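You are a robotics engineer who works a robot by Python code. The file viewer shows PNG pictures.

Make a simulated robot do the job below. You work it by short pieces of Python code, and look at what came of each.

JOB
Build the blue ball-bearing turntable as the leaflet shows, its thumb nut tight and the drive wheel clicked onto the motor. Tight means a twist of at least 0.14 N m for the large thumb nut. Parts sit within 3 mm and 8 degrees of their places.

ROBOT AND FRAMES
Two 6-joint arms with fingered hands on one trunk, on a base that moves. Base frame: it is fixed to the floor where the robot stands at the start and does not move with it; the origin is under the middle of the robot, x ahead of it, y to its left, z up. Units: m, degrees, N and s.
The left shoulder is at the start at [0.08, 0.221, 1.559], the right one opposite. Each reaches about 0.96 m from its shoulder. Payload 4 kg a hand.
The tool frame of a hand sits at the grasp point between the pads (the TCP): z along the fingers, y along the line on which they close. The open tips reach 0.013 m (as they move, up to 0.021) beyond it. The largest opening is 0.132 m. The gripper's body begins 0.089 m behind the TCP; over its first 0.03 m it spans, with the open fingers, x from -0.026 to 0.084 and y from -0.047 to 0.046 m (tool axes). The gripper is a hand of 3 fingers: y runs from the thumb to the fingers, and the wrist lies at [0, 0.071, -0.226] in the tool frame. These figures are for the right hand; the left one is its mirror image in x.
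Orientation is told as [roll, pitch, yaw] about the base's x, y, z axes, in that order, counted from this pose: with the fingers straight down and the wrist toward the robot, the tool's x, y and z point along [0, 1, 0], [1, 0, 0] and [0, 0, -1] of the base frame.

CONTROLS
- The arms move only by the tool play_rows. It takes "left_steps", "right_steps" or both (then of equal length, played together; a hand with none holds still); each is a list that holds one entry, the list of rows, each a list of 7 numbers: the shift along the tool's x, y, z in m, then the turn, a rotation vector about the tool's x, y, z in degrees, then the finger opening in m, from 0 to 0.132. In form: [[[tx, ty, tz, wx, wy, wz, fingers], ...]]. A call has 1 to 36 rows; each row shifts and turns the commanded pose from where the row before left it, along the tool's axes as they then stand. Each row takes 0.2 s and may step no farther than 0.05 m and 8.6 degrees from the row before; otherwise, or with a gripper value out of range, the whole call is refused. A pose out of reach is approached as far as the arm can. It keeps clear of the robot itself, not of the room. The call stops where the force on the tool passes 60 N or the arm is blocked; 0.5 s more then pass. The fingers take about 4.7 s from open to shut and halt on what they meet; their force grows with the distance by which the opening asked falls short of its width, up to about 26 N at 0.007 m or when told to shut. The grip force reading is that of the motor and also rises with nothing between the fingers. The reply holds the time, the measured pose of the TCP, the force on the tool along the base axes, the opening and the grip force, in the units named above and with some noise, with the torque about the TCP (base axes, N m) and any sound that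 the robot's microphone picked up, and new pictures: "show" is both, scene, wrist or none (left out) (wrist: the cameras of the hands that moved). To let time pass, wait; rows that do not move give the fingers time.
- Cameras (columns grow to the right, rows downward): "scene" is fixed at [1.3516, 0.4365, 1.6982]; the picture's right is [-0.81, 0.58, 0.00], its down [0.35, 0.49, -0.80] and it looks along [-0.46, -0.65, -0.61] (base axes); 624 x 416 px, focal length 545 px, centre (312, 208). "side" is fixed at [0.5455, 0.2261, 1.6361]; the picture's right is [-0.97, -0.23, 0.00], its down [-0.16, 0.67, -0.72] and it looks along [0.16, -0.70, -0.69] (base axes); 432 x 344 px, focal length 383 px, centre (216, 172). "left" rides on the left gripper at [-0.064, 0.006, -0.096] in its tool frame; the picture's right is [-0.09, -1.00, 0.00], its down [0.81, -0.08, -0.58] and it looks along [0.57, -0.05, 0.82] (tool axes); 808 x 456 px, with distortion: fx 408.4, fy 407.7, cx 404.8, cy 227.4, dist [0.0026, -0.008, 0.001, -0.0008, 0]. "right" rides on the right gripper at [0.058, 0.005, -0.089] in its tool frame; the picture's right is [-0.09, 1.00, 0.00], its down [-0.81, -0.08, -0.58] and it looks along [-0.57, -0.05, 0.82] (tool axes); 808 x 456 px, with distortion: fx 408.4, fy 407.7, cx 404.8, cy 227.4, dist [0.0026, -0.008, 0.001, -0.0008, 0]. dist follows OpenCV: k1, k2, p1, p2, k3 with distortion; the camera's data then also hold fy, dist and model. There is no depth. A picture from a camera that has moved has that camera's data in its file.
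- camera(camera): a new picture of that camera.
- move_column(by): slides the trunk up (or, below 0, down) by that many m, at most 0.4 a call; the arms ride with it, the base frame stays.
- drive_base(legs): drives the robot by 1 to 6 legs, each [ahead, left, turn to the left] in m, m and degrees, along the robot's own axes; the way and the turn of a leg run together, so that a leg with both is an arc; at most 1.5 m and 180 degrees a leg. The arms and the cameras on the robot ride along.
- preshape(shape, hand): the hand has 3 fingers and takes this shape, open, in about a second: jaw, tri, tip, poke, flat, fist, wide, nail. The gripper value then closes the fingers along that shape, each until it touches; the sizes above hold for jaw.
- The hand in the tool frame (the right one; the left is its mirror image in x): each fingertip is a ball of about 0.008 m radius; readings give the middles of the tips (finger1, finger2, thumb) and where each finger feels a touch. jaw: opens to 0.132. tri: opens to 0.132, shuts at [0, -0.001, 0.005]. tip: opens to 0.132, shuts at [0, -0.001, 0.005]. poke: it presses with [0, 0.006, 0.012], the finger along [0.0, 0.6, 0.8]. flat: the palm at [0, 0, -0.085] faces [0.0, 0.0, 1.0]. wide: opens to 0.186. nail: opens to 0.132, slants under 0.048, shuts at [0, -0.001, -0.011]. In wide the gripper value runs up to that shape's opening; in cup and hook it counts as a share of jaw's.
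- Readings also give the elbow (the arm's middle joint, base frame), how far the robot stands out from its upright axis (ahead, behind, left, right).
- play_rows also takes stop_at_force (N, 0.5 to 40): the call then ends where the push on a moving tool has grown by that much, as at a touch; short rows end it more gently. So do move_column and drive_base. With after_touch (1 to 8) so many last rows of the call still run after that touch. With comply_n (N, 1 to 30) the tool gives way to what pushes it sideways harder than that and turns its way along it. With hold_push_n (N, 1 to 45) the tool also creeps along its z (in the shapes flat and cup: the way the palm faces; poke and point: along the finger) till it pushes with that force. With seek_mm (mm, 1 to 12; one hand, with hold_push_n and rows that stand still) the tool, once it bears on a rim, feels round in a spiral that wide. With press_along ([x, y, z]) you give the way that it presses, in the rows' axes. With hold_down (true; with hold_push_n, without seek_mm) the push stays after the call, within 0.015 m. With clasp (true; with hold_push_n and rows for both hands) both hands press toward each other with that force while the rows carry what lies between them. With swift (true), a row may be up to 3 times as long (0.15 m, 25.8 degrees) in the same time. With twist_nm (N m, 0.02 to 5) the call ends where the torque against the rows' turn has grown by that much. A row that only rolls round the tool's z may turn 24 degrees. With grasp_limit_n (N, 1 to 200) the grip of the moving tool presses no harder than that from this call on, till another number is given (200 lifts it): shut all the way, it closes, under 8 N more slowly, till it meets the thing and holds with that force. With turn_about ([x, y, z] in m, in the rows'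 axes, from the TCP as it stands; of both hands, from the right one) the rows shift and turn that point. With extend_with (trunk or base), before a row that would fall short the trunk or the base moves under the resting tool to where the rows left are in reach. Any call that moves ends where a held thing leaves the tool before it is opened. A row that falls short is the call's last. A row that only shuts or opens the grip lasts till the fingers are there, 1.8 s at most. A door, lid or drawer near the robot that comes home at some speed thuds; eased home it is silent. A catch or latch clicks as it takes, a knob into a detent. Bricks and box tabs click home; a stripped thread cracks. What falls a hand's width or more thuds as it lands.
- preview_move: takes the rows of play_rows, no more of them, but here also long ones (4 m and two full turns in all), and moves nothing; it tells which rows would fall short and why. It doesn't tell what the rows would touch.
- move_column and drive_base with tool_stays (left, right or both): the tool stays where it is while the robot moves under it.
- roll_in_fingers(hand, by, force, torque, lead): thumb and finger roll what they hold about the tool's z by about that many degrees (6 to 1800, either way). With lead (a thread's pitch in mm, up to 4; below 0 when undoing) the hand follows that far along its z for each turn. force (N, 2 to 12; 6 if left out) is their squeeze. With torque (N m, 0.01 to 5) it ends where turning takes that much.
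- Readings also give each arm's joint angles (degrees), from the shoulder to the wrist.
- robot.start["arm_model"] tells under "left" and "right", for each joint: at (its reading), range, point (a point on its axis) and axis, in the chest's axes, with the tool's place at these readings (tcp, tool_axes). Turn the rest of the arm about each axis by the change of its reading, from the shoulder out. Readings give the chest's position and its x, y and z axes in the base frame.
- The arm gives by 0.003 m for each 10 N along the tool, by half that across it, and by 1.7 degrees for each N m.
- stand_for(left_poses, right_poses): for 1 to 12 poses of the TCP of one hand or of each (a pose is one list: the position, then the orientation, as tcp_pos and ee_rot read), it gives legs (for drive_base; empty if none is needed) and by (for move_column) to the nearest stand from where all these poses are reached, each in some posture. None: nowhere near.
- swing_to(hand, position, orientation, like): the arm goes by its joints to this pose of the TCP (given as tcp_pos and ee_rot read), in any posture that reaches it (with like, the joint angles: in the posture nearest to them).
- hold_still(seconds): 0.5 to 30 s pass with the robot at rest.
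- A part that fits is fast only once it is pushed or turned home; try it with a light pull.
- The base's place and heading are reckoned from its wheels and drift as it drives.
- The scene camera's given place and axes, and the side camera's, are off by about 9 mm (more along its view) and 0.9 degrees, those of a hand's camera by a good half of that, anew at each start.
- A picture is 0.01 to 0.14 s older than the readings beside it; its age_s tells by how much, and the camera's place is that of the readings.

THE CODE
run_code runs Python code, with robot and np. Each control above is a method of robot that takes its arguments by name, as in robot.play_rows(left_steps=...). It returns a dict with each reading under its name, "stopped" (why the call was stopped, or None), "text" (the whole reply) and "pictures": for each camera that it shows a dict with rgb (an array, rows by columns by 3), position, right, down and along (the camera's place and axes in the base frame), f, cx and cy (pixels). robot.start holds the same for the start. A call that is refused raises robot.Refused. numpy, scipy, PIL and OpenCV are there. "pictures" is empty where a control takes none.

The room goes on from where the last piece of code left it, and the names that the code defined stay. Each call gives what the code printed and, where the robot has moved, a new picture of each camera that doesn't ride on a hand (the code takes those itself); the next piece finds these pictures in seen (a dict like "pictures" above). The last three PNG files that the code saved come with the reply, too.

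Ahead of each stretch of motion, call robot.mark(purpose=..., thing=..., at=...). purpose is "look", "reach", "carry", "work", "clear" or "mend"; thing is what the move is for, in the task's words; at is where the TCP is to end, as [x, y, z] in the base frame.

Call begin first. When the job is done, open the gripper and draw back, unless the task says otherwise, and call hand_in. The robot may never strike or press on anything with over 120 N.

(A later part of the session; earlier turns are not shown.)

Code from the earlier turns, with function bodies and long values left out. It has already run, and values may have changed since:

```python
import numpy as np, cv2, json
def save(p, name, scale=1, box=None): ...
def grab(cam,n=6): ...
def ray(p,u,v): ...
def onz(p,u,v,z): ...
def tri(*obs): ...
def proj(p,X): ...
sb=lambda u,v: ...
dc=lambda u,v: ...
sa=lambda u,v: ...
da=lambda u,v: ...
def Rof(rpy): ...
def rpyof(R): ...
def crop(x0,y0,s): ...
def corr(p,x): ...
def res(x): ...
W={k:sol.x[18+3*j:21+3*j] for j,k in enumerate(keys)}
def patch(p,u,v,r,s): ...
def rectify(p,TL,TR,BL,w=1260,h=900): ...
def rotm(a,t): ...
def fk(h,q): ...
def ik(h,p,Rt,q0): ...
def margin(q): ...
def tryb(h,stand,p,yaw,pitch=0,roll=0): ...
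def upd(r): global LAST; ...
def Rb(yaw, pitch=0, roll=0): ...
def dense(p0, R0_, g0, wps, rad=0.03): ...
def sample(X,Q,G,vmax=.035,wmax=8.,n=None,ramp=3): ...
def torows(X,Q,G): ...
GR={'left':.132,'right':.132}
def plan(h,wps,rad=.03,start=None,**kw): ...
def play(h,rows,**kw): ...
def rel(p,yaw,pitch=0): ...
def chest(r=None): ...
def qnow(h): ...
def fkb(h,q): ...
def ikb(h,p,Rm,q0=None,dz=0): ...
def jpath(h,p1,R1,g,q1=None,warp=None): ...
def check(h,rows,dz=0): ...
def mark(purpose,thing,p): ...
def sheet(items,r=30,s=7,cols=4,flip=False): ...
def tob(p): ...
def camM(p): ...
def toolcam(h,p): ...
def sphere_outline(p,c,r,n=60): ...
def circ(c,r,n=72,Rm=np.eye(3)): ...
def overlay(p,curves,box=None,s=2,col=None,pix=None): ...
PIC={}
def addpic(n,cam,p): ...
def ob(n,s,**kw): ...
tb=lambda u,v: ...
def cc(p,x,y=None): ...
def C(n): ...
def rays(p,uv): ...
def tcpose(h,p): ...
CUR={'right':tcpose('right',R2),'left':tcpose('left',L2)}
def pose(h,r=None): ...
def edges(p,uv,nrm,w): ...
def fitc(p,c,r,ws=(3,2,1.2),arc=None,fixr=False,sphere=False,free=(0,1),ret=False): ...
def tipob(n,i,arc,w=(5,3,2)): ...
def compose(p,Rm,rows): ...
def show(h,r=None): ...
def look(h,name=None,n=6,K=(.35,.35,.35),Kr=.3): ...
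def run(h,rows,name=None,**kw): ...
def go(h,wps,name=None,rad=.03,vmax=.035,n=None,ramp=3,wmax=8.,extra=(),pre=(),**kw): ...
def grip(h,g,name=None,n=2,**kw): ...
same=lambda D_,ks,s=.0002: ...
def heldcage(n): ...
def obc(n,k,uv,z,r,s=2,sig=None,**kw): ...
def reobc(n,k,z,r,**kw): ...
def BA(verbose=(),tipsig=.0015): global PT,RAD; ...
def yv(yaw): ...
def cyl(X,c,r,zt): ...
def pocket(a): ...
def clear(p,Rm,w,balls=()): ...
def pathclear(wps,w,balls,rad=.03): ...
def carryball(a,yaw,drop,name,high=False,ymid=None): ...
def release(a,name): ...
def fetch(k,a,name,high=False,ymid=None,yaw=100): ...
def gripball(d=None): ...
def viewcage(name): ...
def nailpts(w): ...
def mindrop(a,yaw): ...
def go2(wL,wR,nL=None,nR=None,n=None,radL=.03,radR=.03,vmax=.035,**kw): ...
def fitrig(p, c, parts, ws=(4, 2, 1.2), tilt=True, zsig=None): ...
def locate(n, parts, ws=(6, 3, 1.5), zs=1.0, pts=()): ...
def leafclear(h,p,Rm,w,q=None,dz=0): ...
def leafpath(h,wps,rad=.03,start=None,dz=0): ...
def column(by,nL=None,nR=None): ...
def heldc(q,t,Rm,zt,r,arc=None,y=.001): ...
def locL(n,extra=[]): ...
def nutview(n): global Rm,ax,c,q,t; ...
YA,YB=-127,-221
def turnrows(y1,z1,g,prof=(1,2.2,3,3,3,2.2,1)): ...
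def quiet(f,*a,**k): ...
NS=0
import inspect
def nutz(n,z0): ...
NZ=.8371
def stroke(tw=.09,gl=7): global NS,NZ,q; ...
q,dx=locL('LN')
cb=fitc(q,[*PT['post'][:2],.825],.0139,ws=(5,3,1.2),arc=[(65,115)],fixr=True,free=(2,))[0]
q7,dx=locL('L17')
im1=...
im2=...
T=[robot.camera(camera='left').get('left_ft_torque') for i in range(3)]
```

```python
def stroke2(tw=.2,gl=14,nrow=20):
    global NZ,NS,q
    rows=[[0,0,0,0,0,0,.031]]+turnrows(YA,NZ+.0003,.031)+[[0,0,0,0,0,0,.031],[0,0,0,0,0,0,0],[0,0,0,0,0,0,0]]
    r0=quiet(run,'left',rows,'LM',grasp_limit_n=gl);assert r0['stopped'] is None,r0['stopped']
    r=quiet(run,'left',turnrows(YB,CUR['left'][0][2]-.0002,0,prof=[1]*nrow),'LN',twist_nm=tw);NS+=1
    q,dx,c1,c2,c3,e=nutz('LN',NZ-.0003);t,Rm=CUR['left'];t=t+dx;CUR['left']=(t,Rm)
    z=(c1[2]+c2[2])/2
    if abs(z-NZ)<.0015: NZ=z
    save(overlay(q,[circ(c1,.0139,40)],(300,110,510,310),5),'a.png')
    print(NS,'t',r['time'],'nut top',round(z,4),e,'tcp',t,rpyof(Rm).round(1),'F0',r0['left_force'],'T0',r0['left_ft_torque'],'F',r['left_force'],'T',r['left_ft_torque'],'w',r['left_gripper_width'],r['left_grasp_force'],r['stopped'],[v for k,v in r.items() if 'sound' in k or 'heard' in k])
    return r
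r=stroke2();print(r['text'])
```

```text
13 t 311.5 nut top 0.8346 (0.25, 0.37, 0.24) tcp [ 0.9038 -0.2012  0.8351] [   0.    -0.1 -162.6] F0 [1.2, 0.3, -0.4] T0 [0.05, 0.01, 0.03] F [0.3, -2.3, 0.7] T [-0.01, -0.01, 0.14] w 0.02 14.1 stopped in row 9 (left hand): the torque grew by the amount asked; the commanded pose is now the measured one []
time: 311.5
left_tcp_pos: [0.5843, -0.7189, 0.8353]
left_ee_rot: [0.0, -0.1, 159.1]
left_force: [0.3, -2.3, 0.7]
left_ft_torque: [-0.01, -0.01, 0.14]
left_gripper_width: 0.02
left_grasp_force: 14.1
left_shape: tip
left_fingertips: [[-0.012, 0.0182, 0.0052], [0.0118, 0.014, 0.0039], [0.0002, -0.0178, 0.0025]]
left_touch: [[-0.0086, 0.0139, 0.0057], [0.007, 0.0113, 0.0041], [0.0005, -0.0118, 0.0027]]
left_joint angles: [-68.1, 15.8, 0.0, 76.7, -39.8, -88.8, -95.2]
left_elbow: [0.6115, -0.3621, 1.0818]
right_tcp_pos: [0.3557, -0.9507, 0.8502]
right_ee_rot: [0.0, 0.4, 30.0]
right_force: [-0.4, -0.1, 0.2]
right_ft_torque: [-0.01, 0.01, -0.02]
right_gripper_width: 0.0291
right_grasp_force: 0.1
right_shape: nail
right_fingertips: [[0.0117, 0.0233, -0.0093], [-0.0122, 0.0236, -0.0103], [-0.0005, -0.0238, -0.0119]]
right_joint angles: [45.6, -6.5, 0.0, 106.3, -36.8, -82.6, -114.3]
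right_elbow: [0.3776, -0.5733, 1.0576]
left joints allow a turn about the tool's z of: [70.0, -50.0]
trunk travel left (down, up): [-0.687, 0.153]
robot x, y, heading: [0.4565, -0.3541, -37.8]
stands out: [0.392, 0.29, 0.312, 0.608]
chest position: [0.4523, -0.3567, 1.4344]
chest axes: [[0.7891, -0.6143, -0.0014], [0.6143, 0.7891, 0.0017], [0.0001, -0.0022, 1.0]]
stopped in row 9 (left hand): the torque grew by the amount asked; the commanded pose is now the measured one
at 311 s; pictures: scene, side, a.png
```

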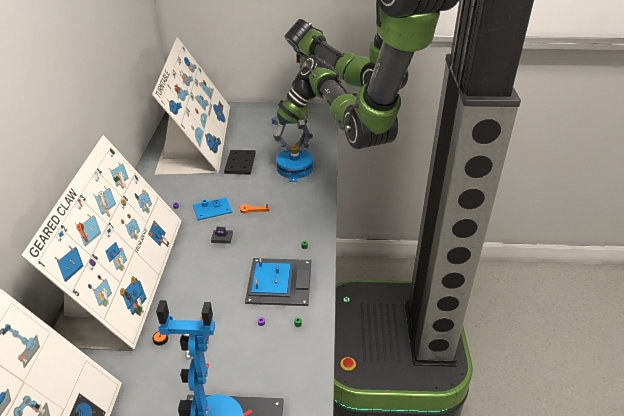

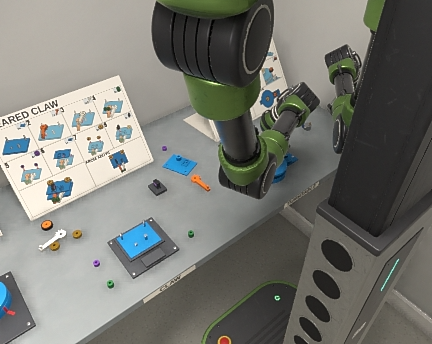

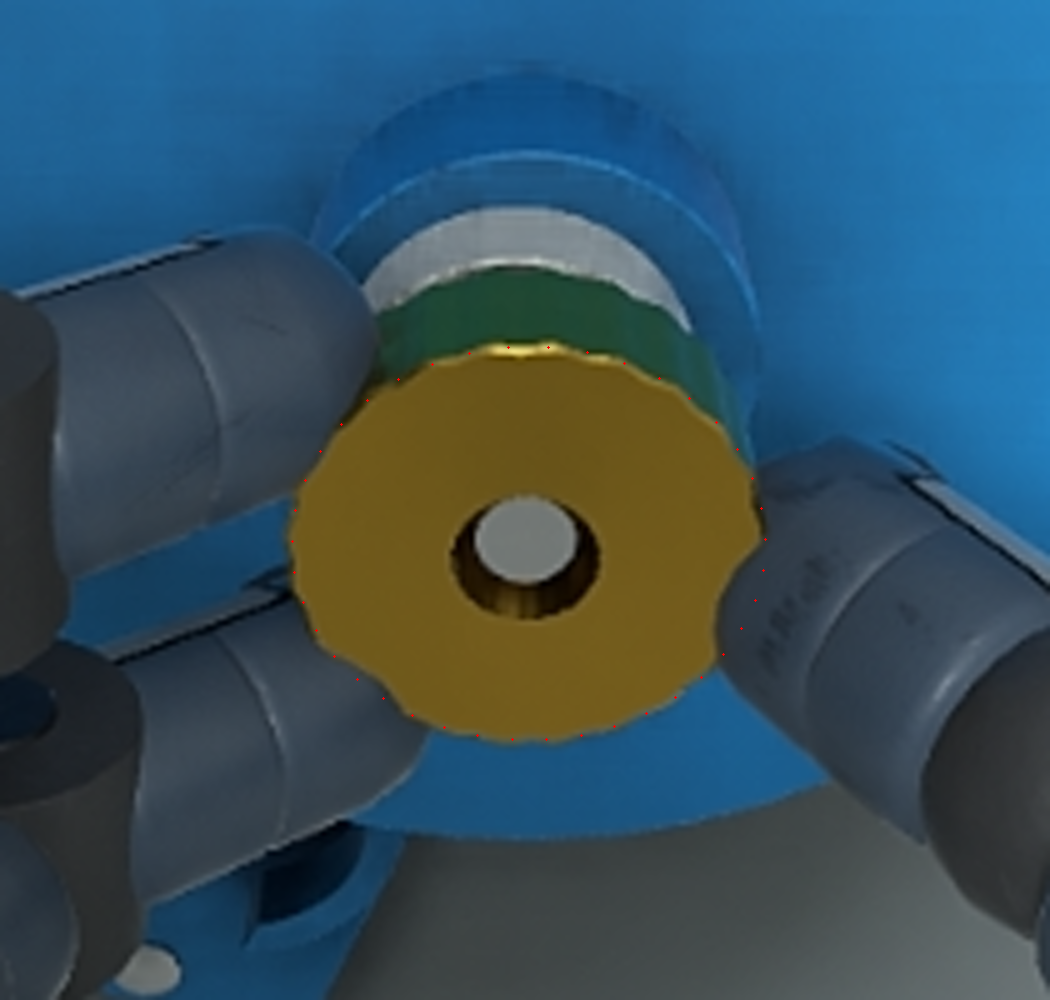

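```python
r=upd(robot.hold_still(seconds=.6));print(r['left_force'],r['left_ft_torque'])
PIC['L20']=PIC['LN']
# pictures in which the post is seen, with viewing angle and distance
for n in PIC:
    try:
        p=C(n);uv=proj(p,np.array([[*PT['post'][:2],.82]]))[0];d=np.array([*PT['post'][:2],.82])-p['position']
        if 10<uv[0]<798 and 10<uv[1]<446 and d@p['along']>0 and np.linalg.norm(d)<.4: print(n,uv.round(0),round(np.linalg.norm(d),3),round(np.degrees(np.arcsin(-d[2]/np.linalg.norm(d)))),end=' | ')
    except Exception as e: pass
```

```text
[-0.3, -1.3, -0.6] [0.01, -0.01, 0.17]
R1 [456.  85.] 0.352 73 | R2 [474. 135.] 0.254 66 | R6 [401. 160.] 0.171 64 | R7 [402. 239.] 0.121 53 | R8 [406. 282.] 0.108 47 | R12 [325. 188.] 0.094 58 | R13 [327. 188.] 0.094 59 | R15 [351. 333.] 0.131 40 | R16 [350. 333.] 0.131 40 | R18 [327. 176.] 0.096 60 | R19 [328. 175.] 0.095 60 | R21 [372. 339.] 0.134 39 | R22 [372. 340.] 0.134 39 | R43 [436. 182.] 0.084 61 | R44 [443. 190.] 0.084 60 | R48 [434. 374.] 0.128 35 | R49 [431. 373.] 0.127 35 | L6 [400. 165.] 0.159 64 | L7 [394. 190.] 0.14 61 | R51 [136. 315.] 0.321 23 | L8 [398. 191.] 0.142 60 | L9 [401. 247.] 0.115 52 | L10 [400. 246.] 0.115 52 | R57 [404. 182.] 0.153 61 | R58 [394. 215.] 0.132 57 | R59 [399. 243.] 0.121 53 | R60 [400. 242.] 0.121 53 | L17 [405. 175.] 0.153 63 | L18 [404. 199.] 0.138 59 | L19 [405. 197.] 0.137 60 | LN [405. 197.] 0.132 60 | LM [403. 203.] 0.134 59 | L20 [405. 197.] 0.132 60 |
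at 312 s; pictures: scene, side
```

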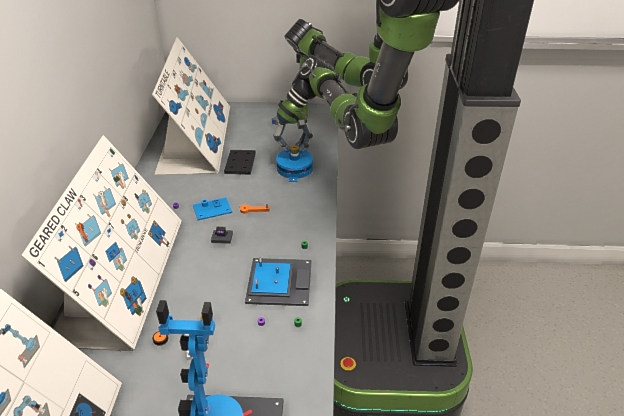

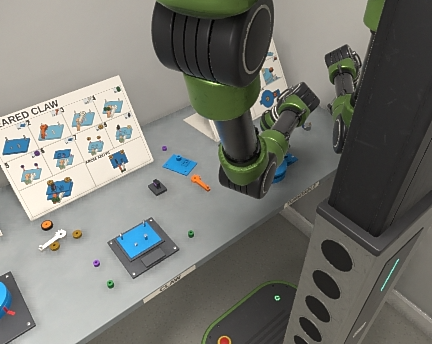

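```python
def crop(n,X,cs,w=40,s=7,cam=None):
    p=cam or C(n);uv=proj(p,np.array([X]))[0].round().astype(int)
    return np.array(overlay(p,cs,(uv[0]-w,uv[1]-w,uv[0]+w,uv[1]+w),s))
P2=PT['post'][:2]
ims=[]
for n in ['R48','R15','R51']:
    p=C(n);c_,_,_,_=fitc(p,PT['post'],.00302,fixr=True,free=(0,1)) if n!='R51' else (PT['post'],0,0,0)
    ims.append(crop(n,[*P2,.822],[circ([*c_[:2],.8185],.006,24),circ([*c_[:2],.8225],.004,16),circ(c_,.003,12)],w=35 if n!='R51' else 14,s=6 if n!='R51' else 15))
ims2=[]
for n in ['R60','L17','L20']:
    p=C(n) if n[0]=='R' else quiet(locL,n)[0]
    ims2.append(crop(n,[*P2,.822],[circ([*P2,.8185],.012,36),circ([*P2,.8246],.0139,36),circ([*P2,.8115],.012,36)],w=52,s=4,cam=p))
A=np.hstack(ims);B=np.hstack(ims2);W=min(A.shape[1],B.shape[1])
save(np.vstack([A[:,:W],B[:,:W]]),'a.png')
```

```text
Traceback (most recent call last):
  File "code101", line 8, in <module>
    ims.append(crop(n,[*P2,.822],[circ([*c_[:2],.8185],.006,24),circ([*c_[:2],.8225],.004,16),circ(c_,.003,12)],w=35 if n!='R51' else 14,s=6 if n!='R51' else 15))
               ~~~~^^^^^^^^^^^^^^^^^^^^^^^^^^^^^^^^^^^^^^^^^^^^^^^^^^^^^^^^^^^^^^^^^^^^^^^^^^^^^^^^^^^^^^^^^^^^^^^^^^^^^^^^^^^^^^^^^^^^^^^^^^^^^^^^^^^^^^^^^^^^^^
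  File "code101", line 3, in crop
    return np.array(overlay(p,cs,(uv[0]-w,uv[1]-w,uv[0]+w,uv[1]+w),s))
                    ~~~~~~~^^^^^^^^^^^^^^^^^^^^^^^^^^^^^^^^^^^^^^^^^^
  File "code15", line 25, in overlay
    im=cv2.resize(p['rgb'][box[1]:box[3],box[0]:box[2]],None,fx=s,fy=s,interpolation=cv2.INTER_CUBIC)
cv2.error: OpenCV(4.12.0) /io/opencv/modules/imgproc/src/resize.cpp:4208: error: (-215:Assertion failed) !ssize.empty() in function 'resize'
at 312 s; pictures: none, as the robot has not moved
```

```python
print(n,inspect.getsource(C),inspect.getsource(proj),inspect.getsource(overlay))
p=C(n);print(p['rgb'].shape,proj(p,np.array([[*P2,.822]])))
```

```text
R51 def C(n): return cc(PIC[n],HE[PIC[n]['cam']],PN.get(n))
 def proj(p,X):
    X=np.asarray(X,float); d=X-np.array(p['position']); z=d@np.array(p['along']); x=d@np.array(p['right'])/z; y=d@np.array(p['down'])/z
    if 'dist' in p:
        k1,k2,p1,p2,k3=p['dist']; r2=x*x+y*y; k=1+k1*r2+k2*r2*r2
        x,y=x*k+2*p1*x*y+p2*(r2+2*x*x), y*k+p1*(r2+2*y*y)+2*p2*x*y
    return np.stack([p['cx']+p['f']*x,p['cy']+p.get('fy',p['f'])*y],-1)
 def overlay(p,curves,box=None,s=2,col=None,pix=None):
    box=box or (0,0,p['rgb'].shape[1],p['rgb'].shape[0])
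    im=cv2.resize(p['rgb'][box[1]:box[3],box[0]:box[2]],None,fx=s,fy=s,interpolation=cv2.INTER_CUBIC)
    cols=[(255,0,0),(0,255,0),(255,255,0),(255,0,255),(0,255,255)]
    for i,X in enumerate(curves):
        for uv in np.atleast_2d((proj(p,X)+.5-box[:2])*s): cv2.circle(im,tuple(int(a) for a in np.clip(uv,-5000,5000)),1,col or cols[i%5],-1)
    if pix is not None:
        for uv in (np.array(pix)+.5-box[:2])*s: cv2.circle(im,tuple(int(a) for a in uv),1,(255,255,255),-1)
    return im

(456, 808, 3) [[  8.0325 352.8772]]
at 312 s; pictures: none, as the robot has not moved
```

```python
print(PT['post'],P2,proj(C('R51'),np.array([[*PT['post'][:2],.82]])),proj(C('R48'),np.array([[*PT['post'][:2],.82]])),proj(C('R50'),np.array([[*PT['post'][:2],.82]])))
print(list(PIC)); print(C('R51')['position'],C('R51')['along'])
```

```text
[ 0.9026 -0.1988  0.8325] [ 0.9026 -0.1988] [[136.1398 314.5242]] [[433.5704 374.0867]] [[1017.8377   60.0007]]
['S', 'D', 'R1', 'R2', 'L1', 'L2', 'R3', 'R4', 'R5', 'R6', 'R7', 'R8', 'R9', 'R10', 'R11', 'R12', 'R13', 'R14', 'R15', 'R16', 'R17', 'R18', 'R19', 'R20', 'R21', 'R22', 'R23', 'R24', 'R25', 'R26', 'R27', 'R28', 'R29', 'R30', 'R31', 'R32', 'R33', 'R34', 'R35', 'R36', 'R37', 'R38', 'R39', 'R40', 'R41', 'R42', 'R43', 'R44', 'R45', 'R46', 'R47', 'R48', 'R49', 'L3', 'R50', 'L4', 'L5', 'L6', 'L7', 'R51', 'L8', 'L9', 'L10', 'L11', 'R52', 'L12', 'R53', 'R54', 'R55', 'R56', 'R57', 'R58', 'R59', 'R60', 'L13', 'R61', 'L14', 'L15', 'L16', 'L17', 'L18', 'L19', 'LN', 'LM', 'L20']
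[ 0.8878 -0.4945  0.9453] [ 0.5696 -0.0774 -0.8182]
at 312 s; pictures: none, as the robot has not moved
```

```python
ims=[]
for n in ['R48','R15','R8']:
    p=C(n);c_,_,_,_=fitc(p,PT['post'],.00302,fixr=True,free=(0,1))
    ims.append(crop(n,[*P2,.822],[circ([*c_[:2],.8185],.006,24),circ([*c_[:2],.8225],.004,16),circ(c_,.003,12)],w=52,s=4))
ims2=[]
for n in ['R60','L17','L20']:
    p=C(n) if n[0]=='R' else quiet(locL,n)[0]
    ims2.append(crop(n,[*P2,.822],[circ([*P2,.8185],.012,36),circ([*P2,.8246],.0139,36),circ([*P2,.8115],.012,36)],w=52,s=4,cam=p))
save(np.vstack([np.hstack(ims),np.hstack(ims2)]),'a.png')
```

```text
at 312 s; pictures: a.png
```

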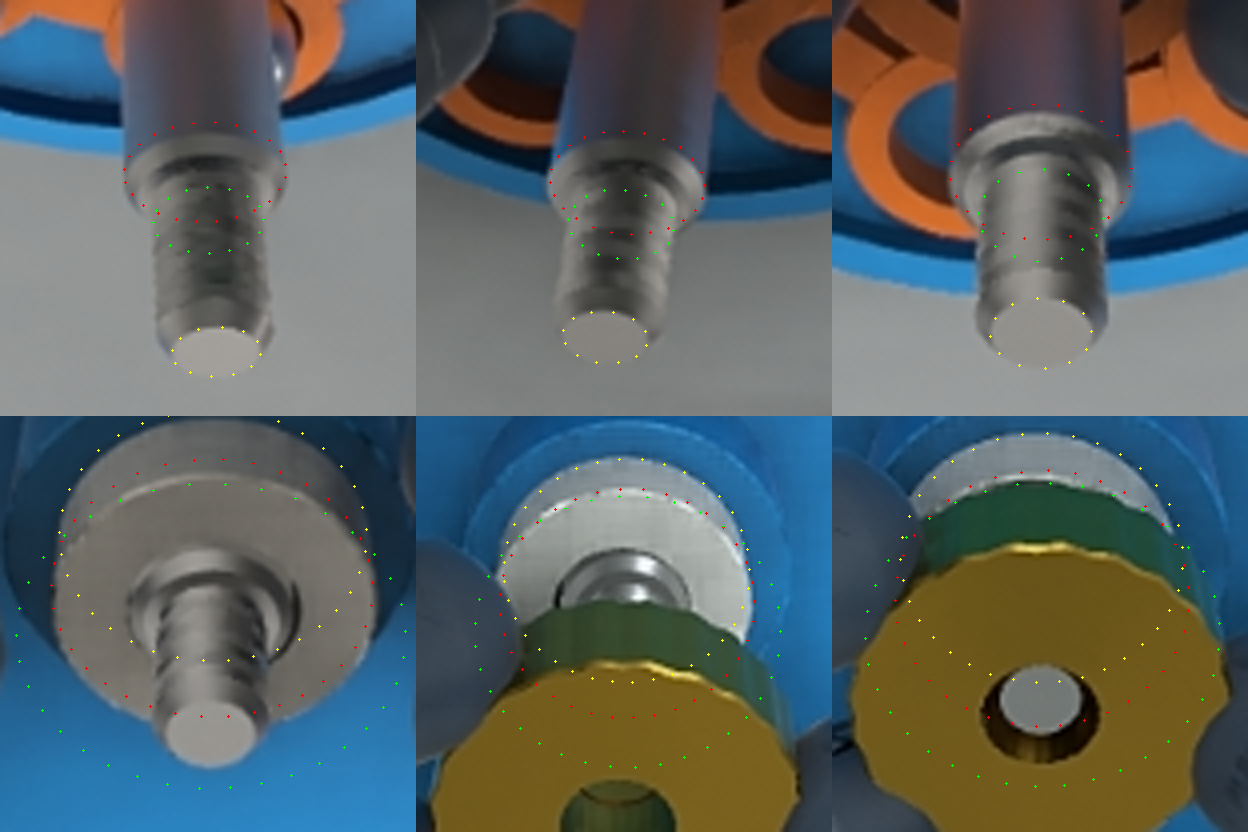

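```python
for n in PIC:
    try:
        p=C(n)
        for k in ['nutA','nutB']:
            X=PT[k];uv=proj(p,np.array([X]))[0];d=X-p['position']
            if 10<uv[0]<798 and 10<uv[1]<446 and d@p['along']/np.linalg.norm(d)>.6 and np.linalg.norm(d)<.5: print(n,k,uv.round(0),round(np.linalg.norm(d),3),round(np.degrees(np.arcsin(-d[2]/np.linalg.norm(d)))))
        X=(PT['leafBL']+PT['leafBR'])/2*.75+(PT['leafTL']+PT['leafTR'])/2*.25;uv=proj(p,np.array([X]))[0];d=X-p['position']
        if 10<uv[0]<798 and 10<uv[1]<446 and d@p['along']/np.linalg.norm(d)>.6: print(n,'leaf',uv.round(0),round(np.linalg.norm(d),3))
    except Exception as e: pass
```

```text
S leaf [210. 119.] 1.825
D leaf [250. 100.] 1.498
R1 leaf [274. 320.] 0.514
R2 leaf [245. 403.] 0.453
L1 nutB [360. 175.] 0.431 62
L2 nutA [ 97. 240.] 0.426 40
L2 nutB [349. 233.] 0.34 54
R24 nutA [793. 426.] 0.47 21
L3 nutB [302. 357.] 0.236 37
L4 nutB [284. 413.] 0.219 30
L5 nutB [284. 413.] 0.219 30
L11 nutA [376.  84.] 0.309 74
L12 nutA [364. 176.] 0.178 62
L13 nutA [401. 178.] 0.147 62
L14 nutA [399. 226.] 0.123 55
L15 nutA [398. 226.] 0.122 55
L16 nutA [398. 204.] 0.133 58
at 312 s; pictures: none, as the robot has not moved
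```

```python
ims=[crop('L2',PT['nutA'],[],w=26,s=8),crop('L4',PT['nutB']-[0,0,.004],[],w=26,s=8),crop('L12',PT['nutA']-[0,0,.004],[circ(PT['nutA'],.014,30),circ(PT['nutA']-[0,0,.012],.014,30)],w=52,s=4)]
save(np.hstack(ims),'a.png')
def rect(n,W=1260,H=900):
    p=C(n);a,b=np.meshgrid(np.linspace(0,1,W),np.linspace(0,1,H))
    X=PT['leafTL']+a[...,None]*(PT['leafTR']-PT['leafTL'])+b[...,None]*(PT['leafBL']-PT['leafTL']);uv=proj(p,X).astype(np.float32)
    return cv2.remap(p['rgb'],uv[...,0],uv[...,1],cv2.INTER_CUBIC)
save(rect('R1'),'b.png')
```

```text
at 312 s; pictures: a.png, b.png
```

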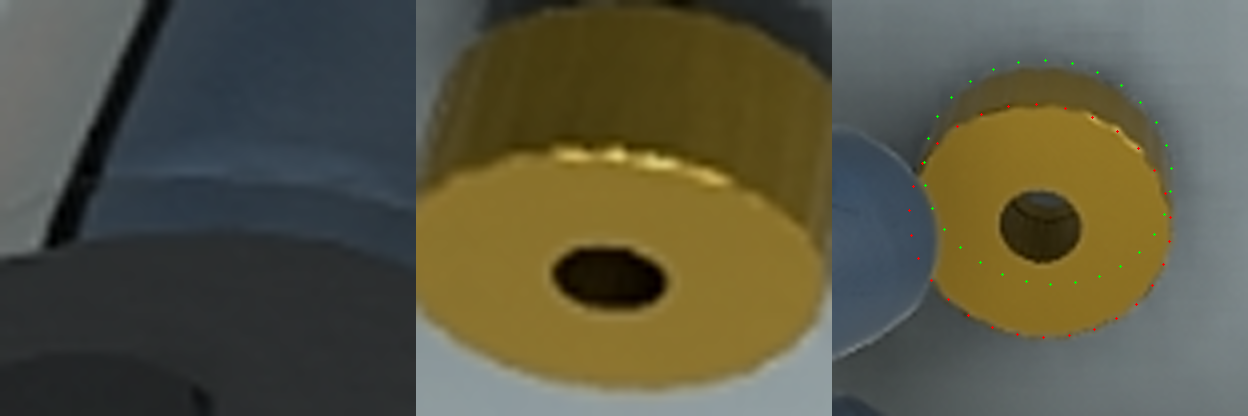

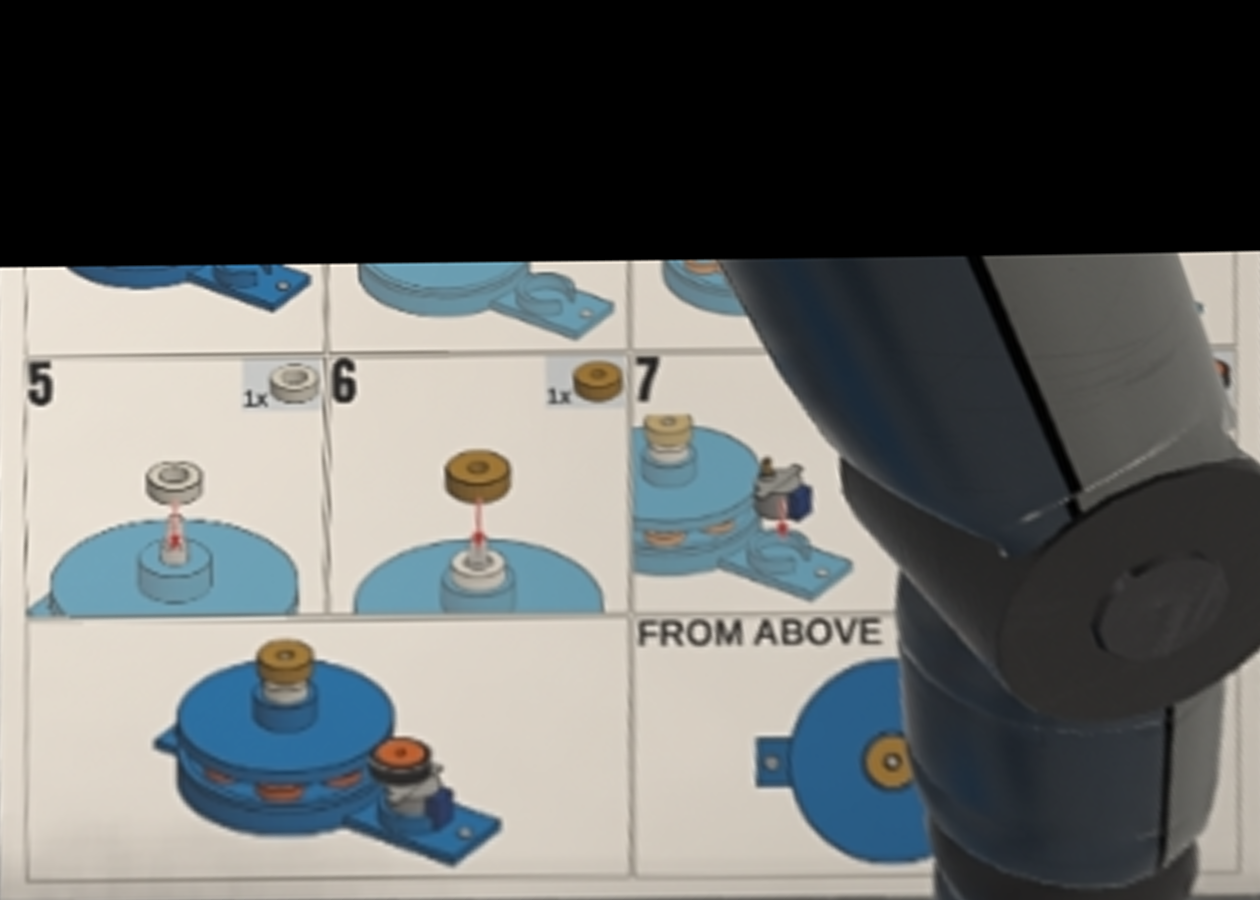

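```python
big=rect('R1',3780,2700)[1860:2640,420:1560].copy()
cx,cy,s,se=439,287,5.85,.52;ce=np.sqrt(1-se*se)
for dz,r_,col in [(0,54.9,(255,0,0)),(14,15.8,(0,255,0)),(37.1,14,(255,0,0)),(35,14,(0,255,255))]:
    for a in np.radians(np.arange(0,360,10)): cv2.circle(big,(int(cx+s*r_*np.cos(a)),int(cy-s*dz*ce+s*r_*se*np.sin(a))),1,col,-1)
save(big,'a.png')
```

```text
at 312 s; pictures: a.png
```

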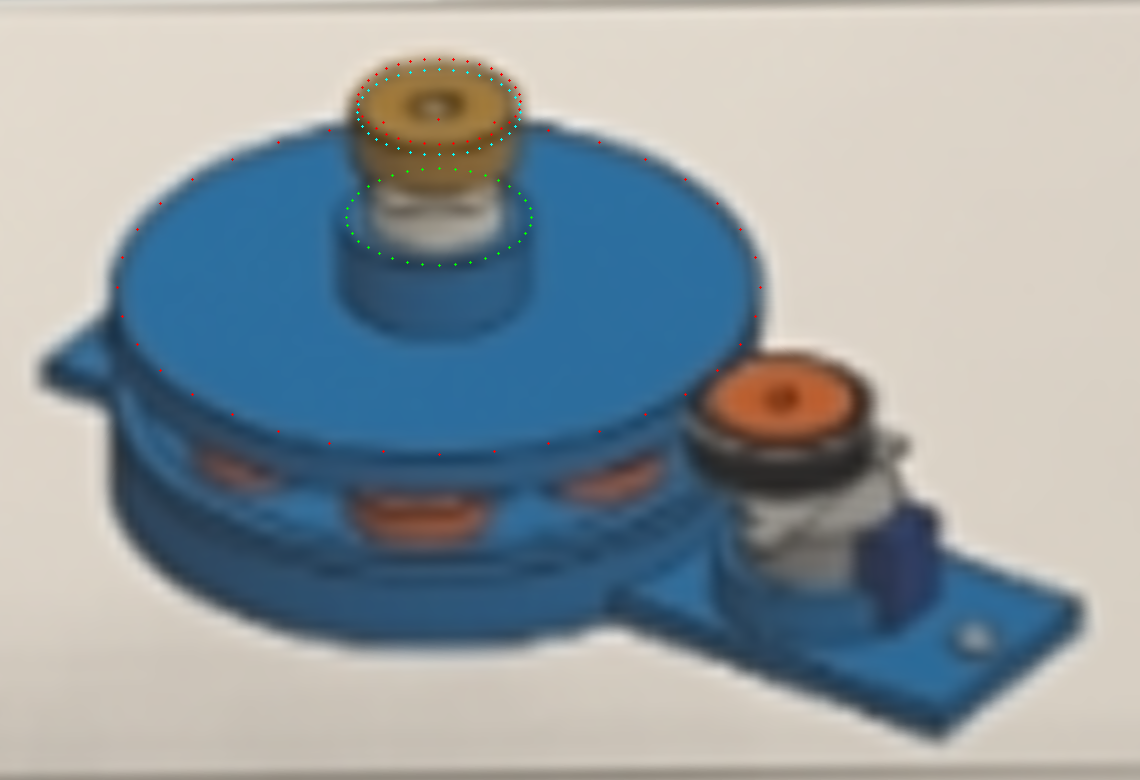

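```python
r=run('left',[[0,0,0,0,0,1.5,0]]*16,'L21',twist_nm=.08,grasp_limit_n=18)
r=upd(robot.hold_still(seconds=.5));print(r['left_force'],r['left_ft_torque'])
q,dx,c1,c2,c3,e=nutz('L21',NZ);print(c1,c2,c3,dx)
save(np.hstack([overlay(C('L20'),[],(300,110,510,310),3),overlay(q,[circ(c1,.0139,40)],(300,110,510,310),3)]),'a.png')
```

```text
left t 313.2 stop: stopped in row 4 (left hand): the torque grew by the amount asked; the commanded pose is now the measured one | p [ 0.9044 -0.2015  0.8352] rpy [  -0.3   -0.2 -164.4] F [ 1.  -2.2  0.5] T [0.02 0.01 0.17] w 0.0193 gf 18.5 q [-68.  16.  77. -40. -88. -97.] zc 1.4344
   tips [[-0.012, 0.0182, 0.0052], [0.012, 0.0121, 0.0039], [0.0002, -0.0178, 0.0025]] {'left_touch': [[-0.0086, 0.0135, 0.0052], [0.0069, 0.0105, 0.0046], [0.0, -0.0115, 0.003]], "left joints allow a turn about the tool's z of": [60.0, -50.0]}
   est [ 0.9041 -0.201   0.835 ] [  -0.26   -0.18 -164.37] meas-pred mm [ 0.7  0.4 -0.1]
[-1.2, -1.8, 0.4] [-0.01, 0.0, 0.16]
[ 0.9026 -0.1988  0.8345] [ 0.9026 -0.1988  0.835 ] [ 0.9024 -0.1986  0.8349] [-0.0001 -0.0004  0.    ]
at 314 s; pictures: scene, side, a.png
```

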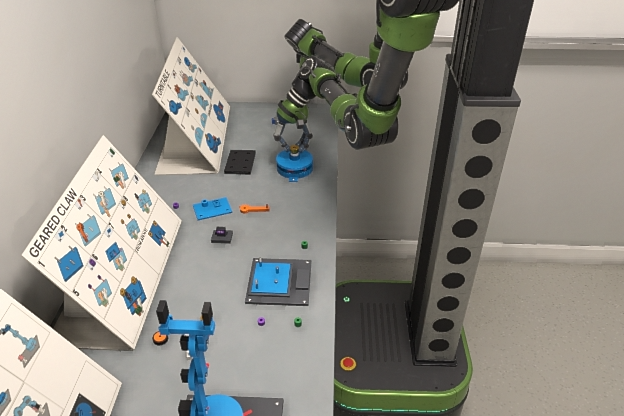

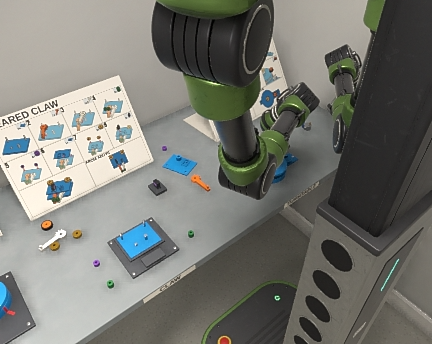

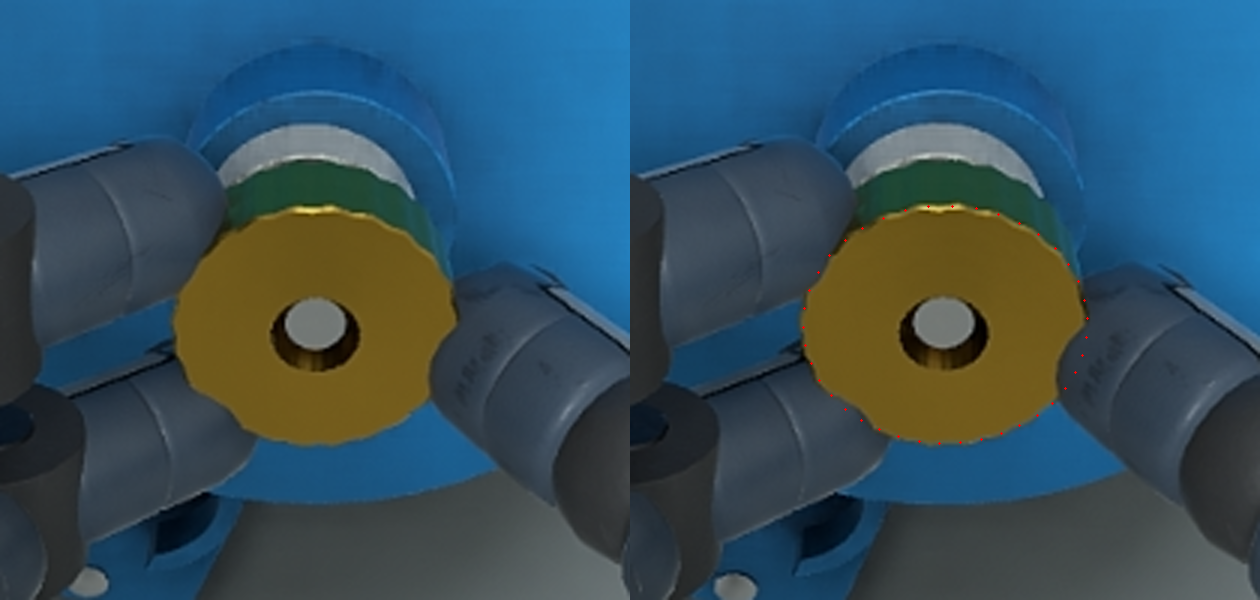

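```python
r=run('left',[[0,0,0,0,0,1.5,0]]*8+[[0,0,0,0,0,0,0]]*4,'L22',twist_nm=.15)
print(r['left_force'],r['left_ft_torque'])
q,dx,c1,c2,c3,e=nutz('L22',NZ);print(c1,c2,c3,dx)
save(np.hstack([overlay(C('L21'),[],(300,110,510,310),3),overlay(q,[circ(c1,.0139,40)],(300,110,510,310),3)]),'a.png')
```

```text
left t 316.5 stop: None | p [ 0.903  -0.2046  0.8342] rpy [   0.2   -0.3 -176.6] F [-1.2 -7.2  0.5] T [-0.02  0.04  0.17] w 0.0177 gf 18.2 q [ -68.   13.   80.  -38.  -80. -107.] zc 1.4343
   tips [[-0.0117, 0.0192, 0.0051], [0.0118, 0.011, 0.0043], [0.0001, -0.017, 0.0042]] {'left_mean force': [-5.04, -4.67, -0.05], 'left_touch': [[-0.0107, 0.0149, 0.0045], [0.0061, 0.0101, 0.0046], [-0.0009, -0.011, 0.0034]], 'right_mean force': [-0.24, 0.09, 0.06], "left joints allow a turn about the tool's z of": [50.0, -60.0]}
   est [ 0.9041 -0.2036  0.835 ] [  -0.1    -0.25 -176.43] meas-pred mm [ 0.1 -2.6 -0.1]
[-5.4, -4.9, 0.5] [0.01, 0.04, 0.17]
[ 0.9026 -0.1988  0.8347] [ 0.9026 -0.1988  0.8354] [ 0.9023 -0.1988  0.8348] [-0.0003 -0.0003  0.0001]
at 317 s; pictures: scene, side, a.png
```

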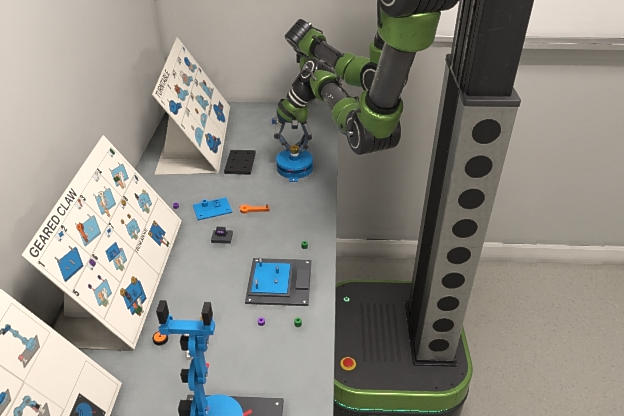

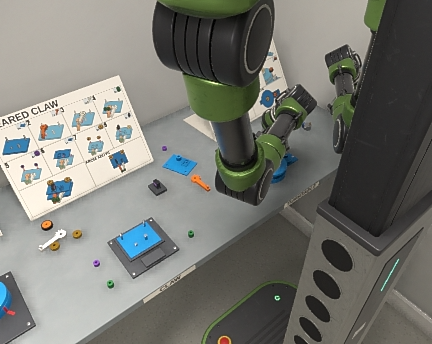

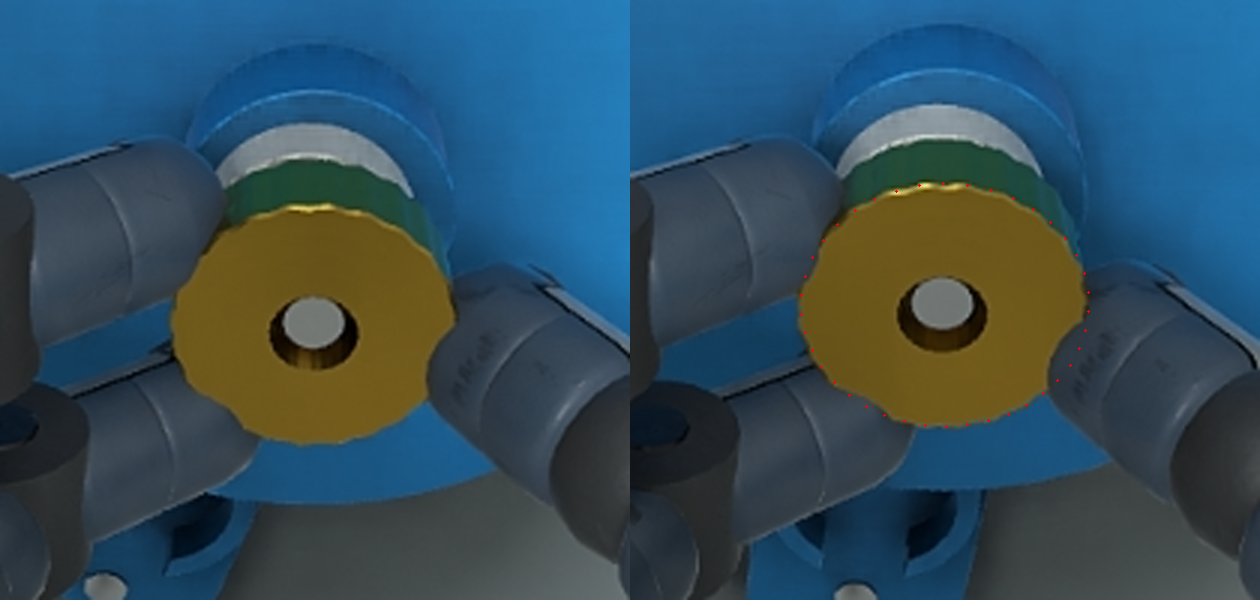

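```python
def lobes(n):
    q,dx,c1,c2,c3,e=nutz(n,NZ)
    a=np.radians(np.arange(0,360,.5));rr=np.linspace(.0122,.0155,67)
    X=c3+np.stack([np.outer(rr,np.cos(a)),np.outer(rr,np.sin(a)),np.zeros((67,720))],-1);uv=proj(q,X).astype(np.float32)
    im=cv2.remap(q['rgb'],uv[...,0],uv[...,1],cv2.INTER_CUBIC);g=im[...,0].astype(float)
    g=cv2.GaussianBlur(g,(0,0),2);d=np.diff(g,axis=0);re=rr[np.argmin(d,0)]
    d0=re-np.array([np.median(np.roll(re,-i+30)[:60]) for i in range(720)]);d0=np.clip(d0,-.0003,.0003)
    sp={N:(d0*np.exp(-1j*N*a)).mean() for N in range(14,40)};N=max(sp,key=lambda k:abs(sp[k]))
    print(n,'N',N,'amp',round(abs(sp[N])*2e3,3),'phase deg',round((-np.degrees(np.angle(sp[N]))/N)%(360/N),2),'period',round(360/N,2),'cam yaw',round(np.degrees(np.arctan2(q['right'][1],q['right'][0])),1))
    return im
save(np.vstack([lobes(n) for n in ['LM','L20','L21','L22']]),'a.png',2)
```

```text
LM N 24 amp 0.105 phase deg 12.6 period 15.0 cam yaw 57.8
L20 N 24 amp 0.083 phase deg 0.48 period 15.0 cam yaw 22.3
L21 N 24 amp 0.086 phase deg 14.76 period 15.0 cam yaw 20.5
L22 N 24 amp 0.097 phase deg 14.61 period 15.0 cam yaw 8.5
at 317 s; pictures: a.png
```

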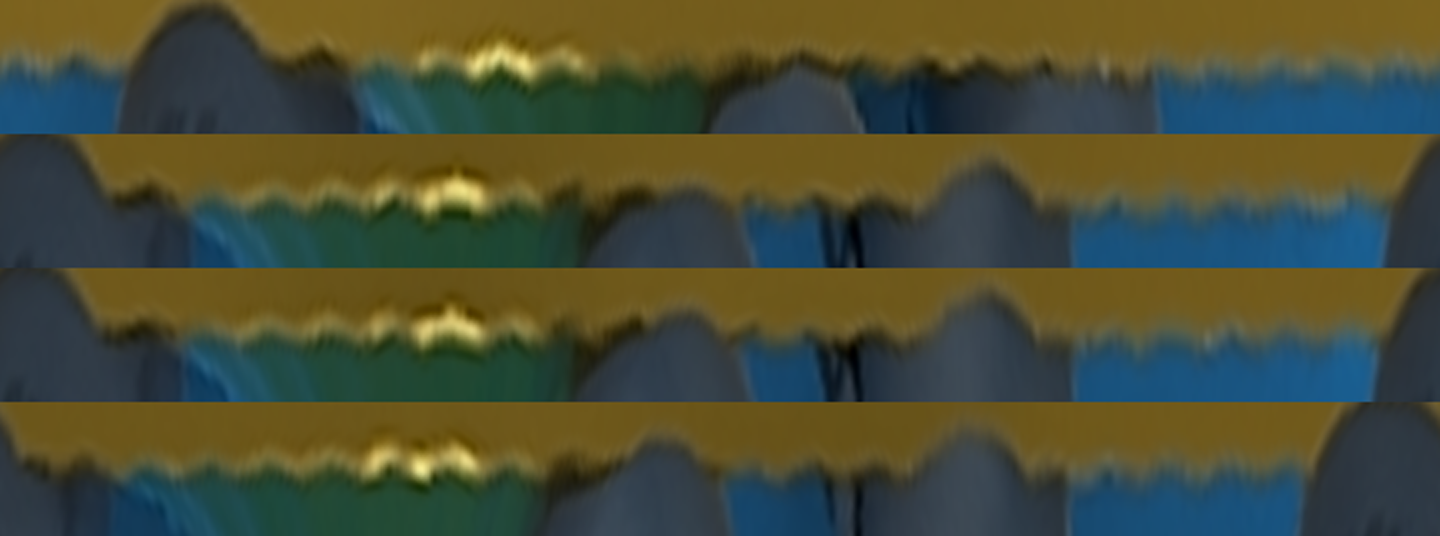

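```python
t,Rm=CUR['left'];CUR['left']=(t+dx,Rm);NZ=.8347
yA=-150
p0,R0_=CUR['left'];tgt=np.array([*P2,NZ-.0003])-Rb(yA)@np.array([0,.0004,0])
rows=[[0,0,0,0,0,0,.031]];GR['left']=.031
rows+=plan('left',[(tgt,Rb(yA),.031)],.03,vmax=.035,n=4,ramp=1,wmax=8.)+[[0,0,0,0,0,0,.031]]*2
r=run('left',rows,'L23');q,dx=locL('L23');print(CUR['left'][0]+dx,tgt)
CUR['left']=(CUR['left'][0]+dx,CUR['left'][1])
save(overlay(q,[],(300,110,510,310),3),'a.png')
```

```text
left t 320.1 stop: None | p [ 0.9054 -0.1964  0.834 ] rpy [   0.2    0.  -150.4] F [0.9 0.3 0. ] T [-0.01 -0.03 -0.03] w 0.0308 gf 0.0 q [-68.  17.  74. -40. -96. -86.] zc 1.435
   tips [[-0.0121, 0.024, 0.0057], [0.012, 0.023, 0.0054], [-0.0002, -0.0249, 0.0036]] {'left_mean force': [0.23, 0.35, -0.04], 'right_mean force': [-0.07, 0.5, -0.53], "left joints allow a turn about the tool's z of": [80.0, -40.0]}
   est [ 0.9035 -0.1959  0.8341] [   0.05   -0.01 -150.13] meas-pred mm [ 1.7  2.7 -0.8]
camera shift mm [-0.59 -0.66  0.79] [np.float64(0.14), np.float64(0.24)]
[ 0.9029 -0.1966  0.8349] [ 0.9029 -0.1986  0.8344]
at 320 s; pictures: scene, side, a.png
```

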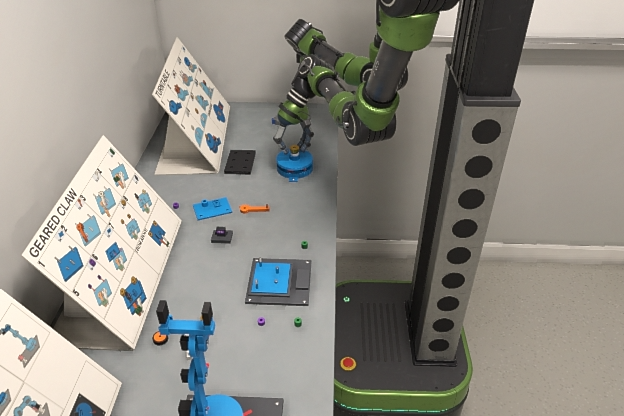

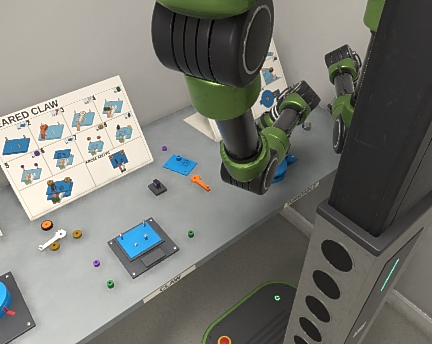

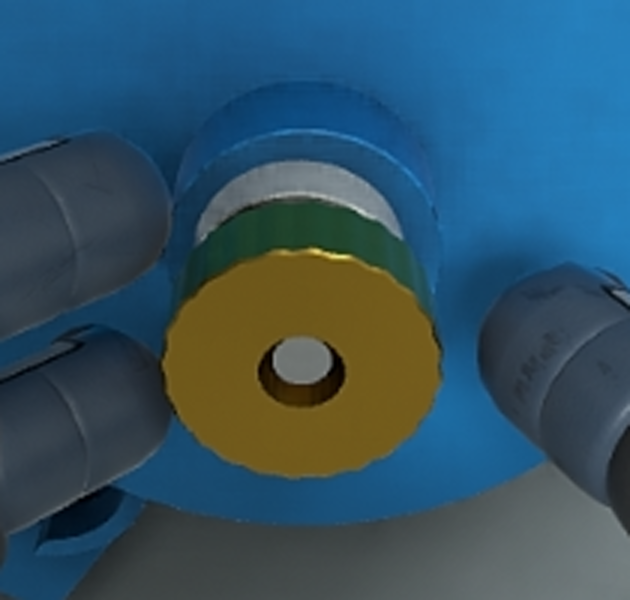

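```python
d=CUR['left'][1].T@np.array([0,-.0005,-.0005])
r0=run('left',[[*map(float,d),0,0,0,0],[0,0,0,0,0,0,0],[0,0,0,0,0,0,0]],'L24',grasp_limit_n=200)
r=run('left',[[0,0,0,0,0,2,0]]*16,'L25',twist_nm=.26)
r=upd(robot.hold_still(seconds=.5));print(r['left_force'],r['left_ft_torque'])
lobes('L24');lobes('L25')
q,dx,c1,c2,c3,e=nutz('L25',NZ);print(c1,c2,c3,dx)
save(np.hstack([overlay(C('L24'),[],(300,110,510,310),3),overlay(q,[circ(c1,.0139,40)],(300,110,510,310),3)]),'a.png')
```

```text
left t 321.6 stop: None | p [ 0.9041 -0.1956  0.832 ] rpy [   0.1   -0.3 -150.4] F [-2.1  2.2  0.2] T [-0.04  0.05  0.08] w 0.0203 gf 26.0 q [-68.  18.  74. -40. -96. -86.] zc 1.435
   tips [[-0.0119, 0.0162, 0.0054], [0.0117, 0.0194, 0.0052], [0.0001, -0.0169, 0.0034]] {'left_mean force': [-1.11, 1.74, 0.04], 'left_touch': [[-0.0081, 0.0123, 0.0056], [0.0077, 0.0152, 0.0051], [0.0016, -0.011, 0.0031]], 'right_mean force': [-0.11, 0.02, -0.16], "left joints allow a turn about the tool's z of": [80.0, -40.0]}
   est [ 0.9033 -0.1969  0.8322] [   0.06   -0.08 -150.2 ] meas-pred mm [ 1.   0.6 -2.2]
left t 326.0 stop: None | p [ 0.9049 -0.1964  0.8329] rpy [  0.2   0.2 178.2] F [ 1.1 -3.  -0.5] T [-0.06  0.06  0.33] w 0.0197 gf 26.1 q [ -67.   11.   83.  -37.  -77. -112.] zc 1.435
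   tips [[-0.0126, 0.0152, 0.005], [0.0118, 0.0172, 0.0047], [0.0001, -0.0169, 0.0034]] {'left_touch': [[-0.0075, 0.0117, 0.0053], [0.009, 0.0141, 0.0053], [0.0013, -0.0116, 0.0027]], "left joints allow a turn about the tool's z of": [50.0, -70.0]}
   est [ 0.9038 -0.1968  0.8326] [  0.12   0.03 177.92] meas-pred mm [1.5 0.2 1. ]
[-0.3, -2.5, 0.5] [0.02, 0.07, 0.35]
L24 N 24 amp 0.09 phase deg 14.62 period 15.0 cam yaw 34.7
L25 N 24 amp 0.117 phase deg 8.06 period 15.0 cam yaw 2.8
[ 0.9026 -0.1988  0.8345] [ 0.9026 -0.1988  0.8348] [ 0.9025 -0.1986  0.8348] [-0.0003  0.0003  0.0015]
at 327 s; pictures: scene, side, a.png
```

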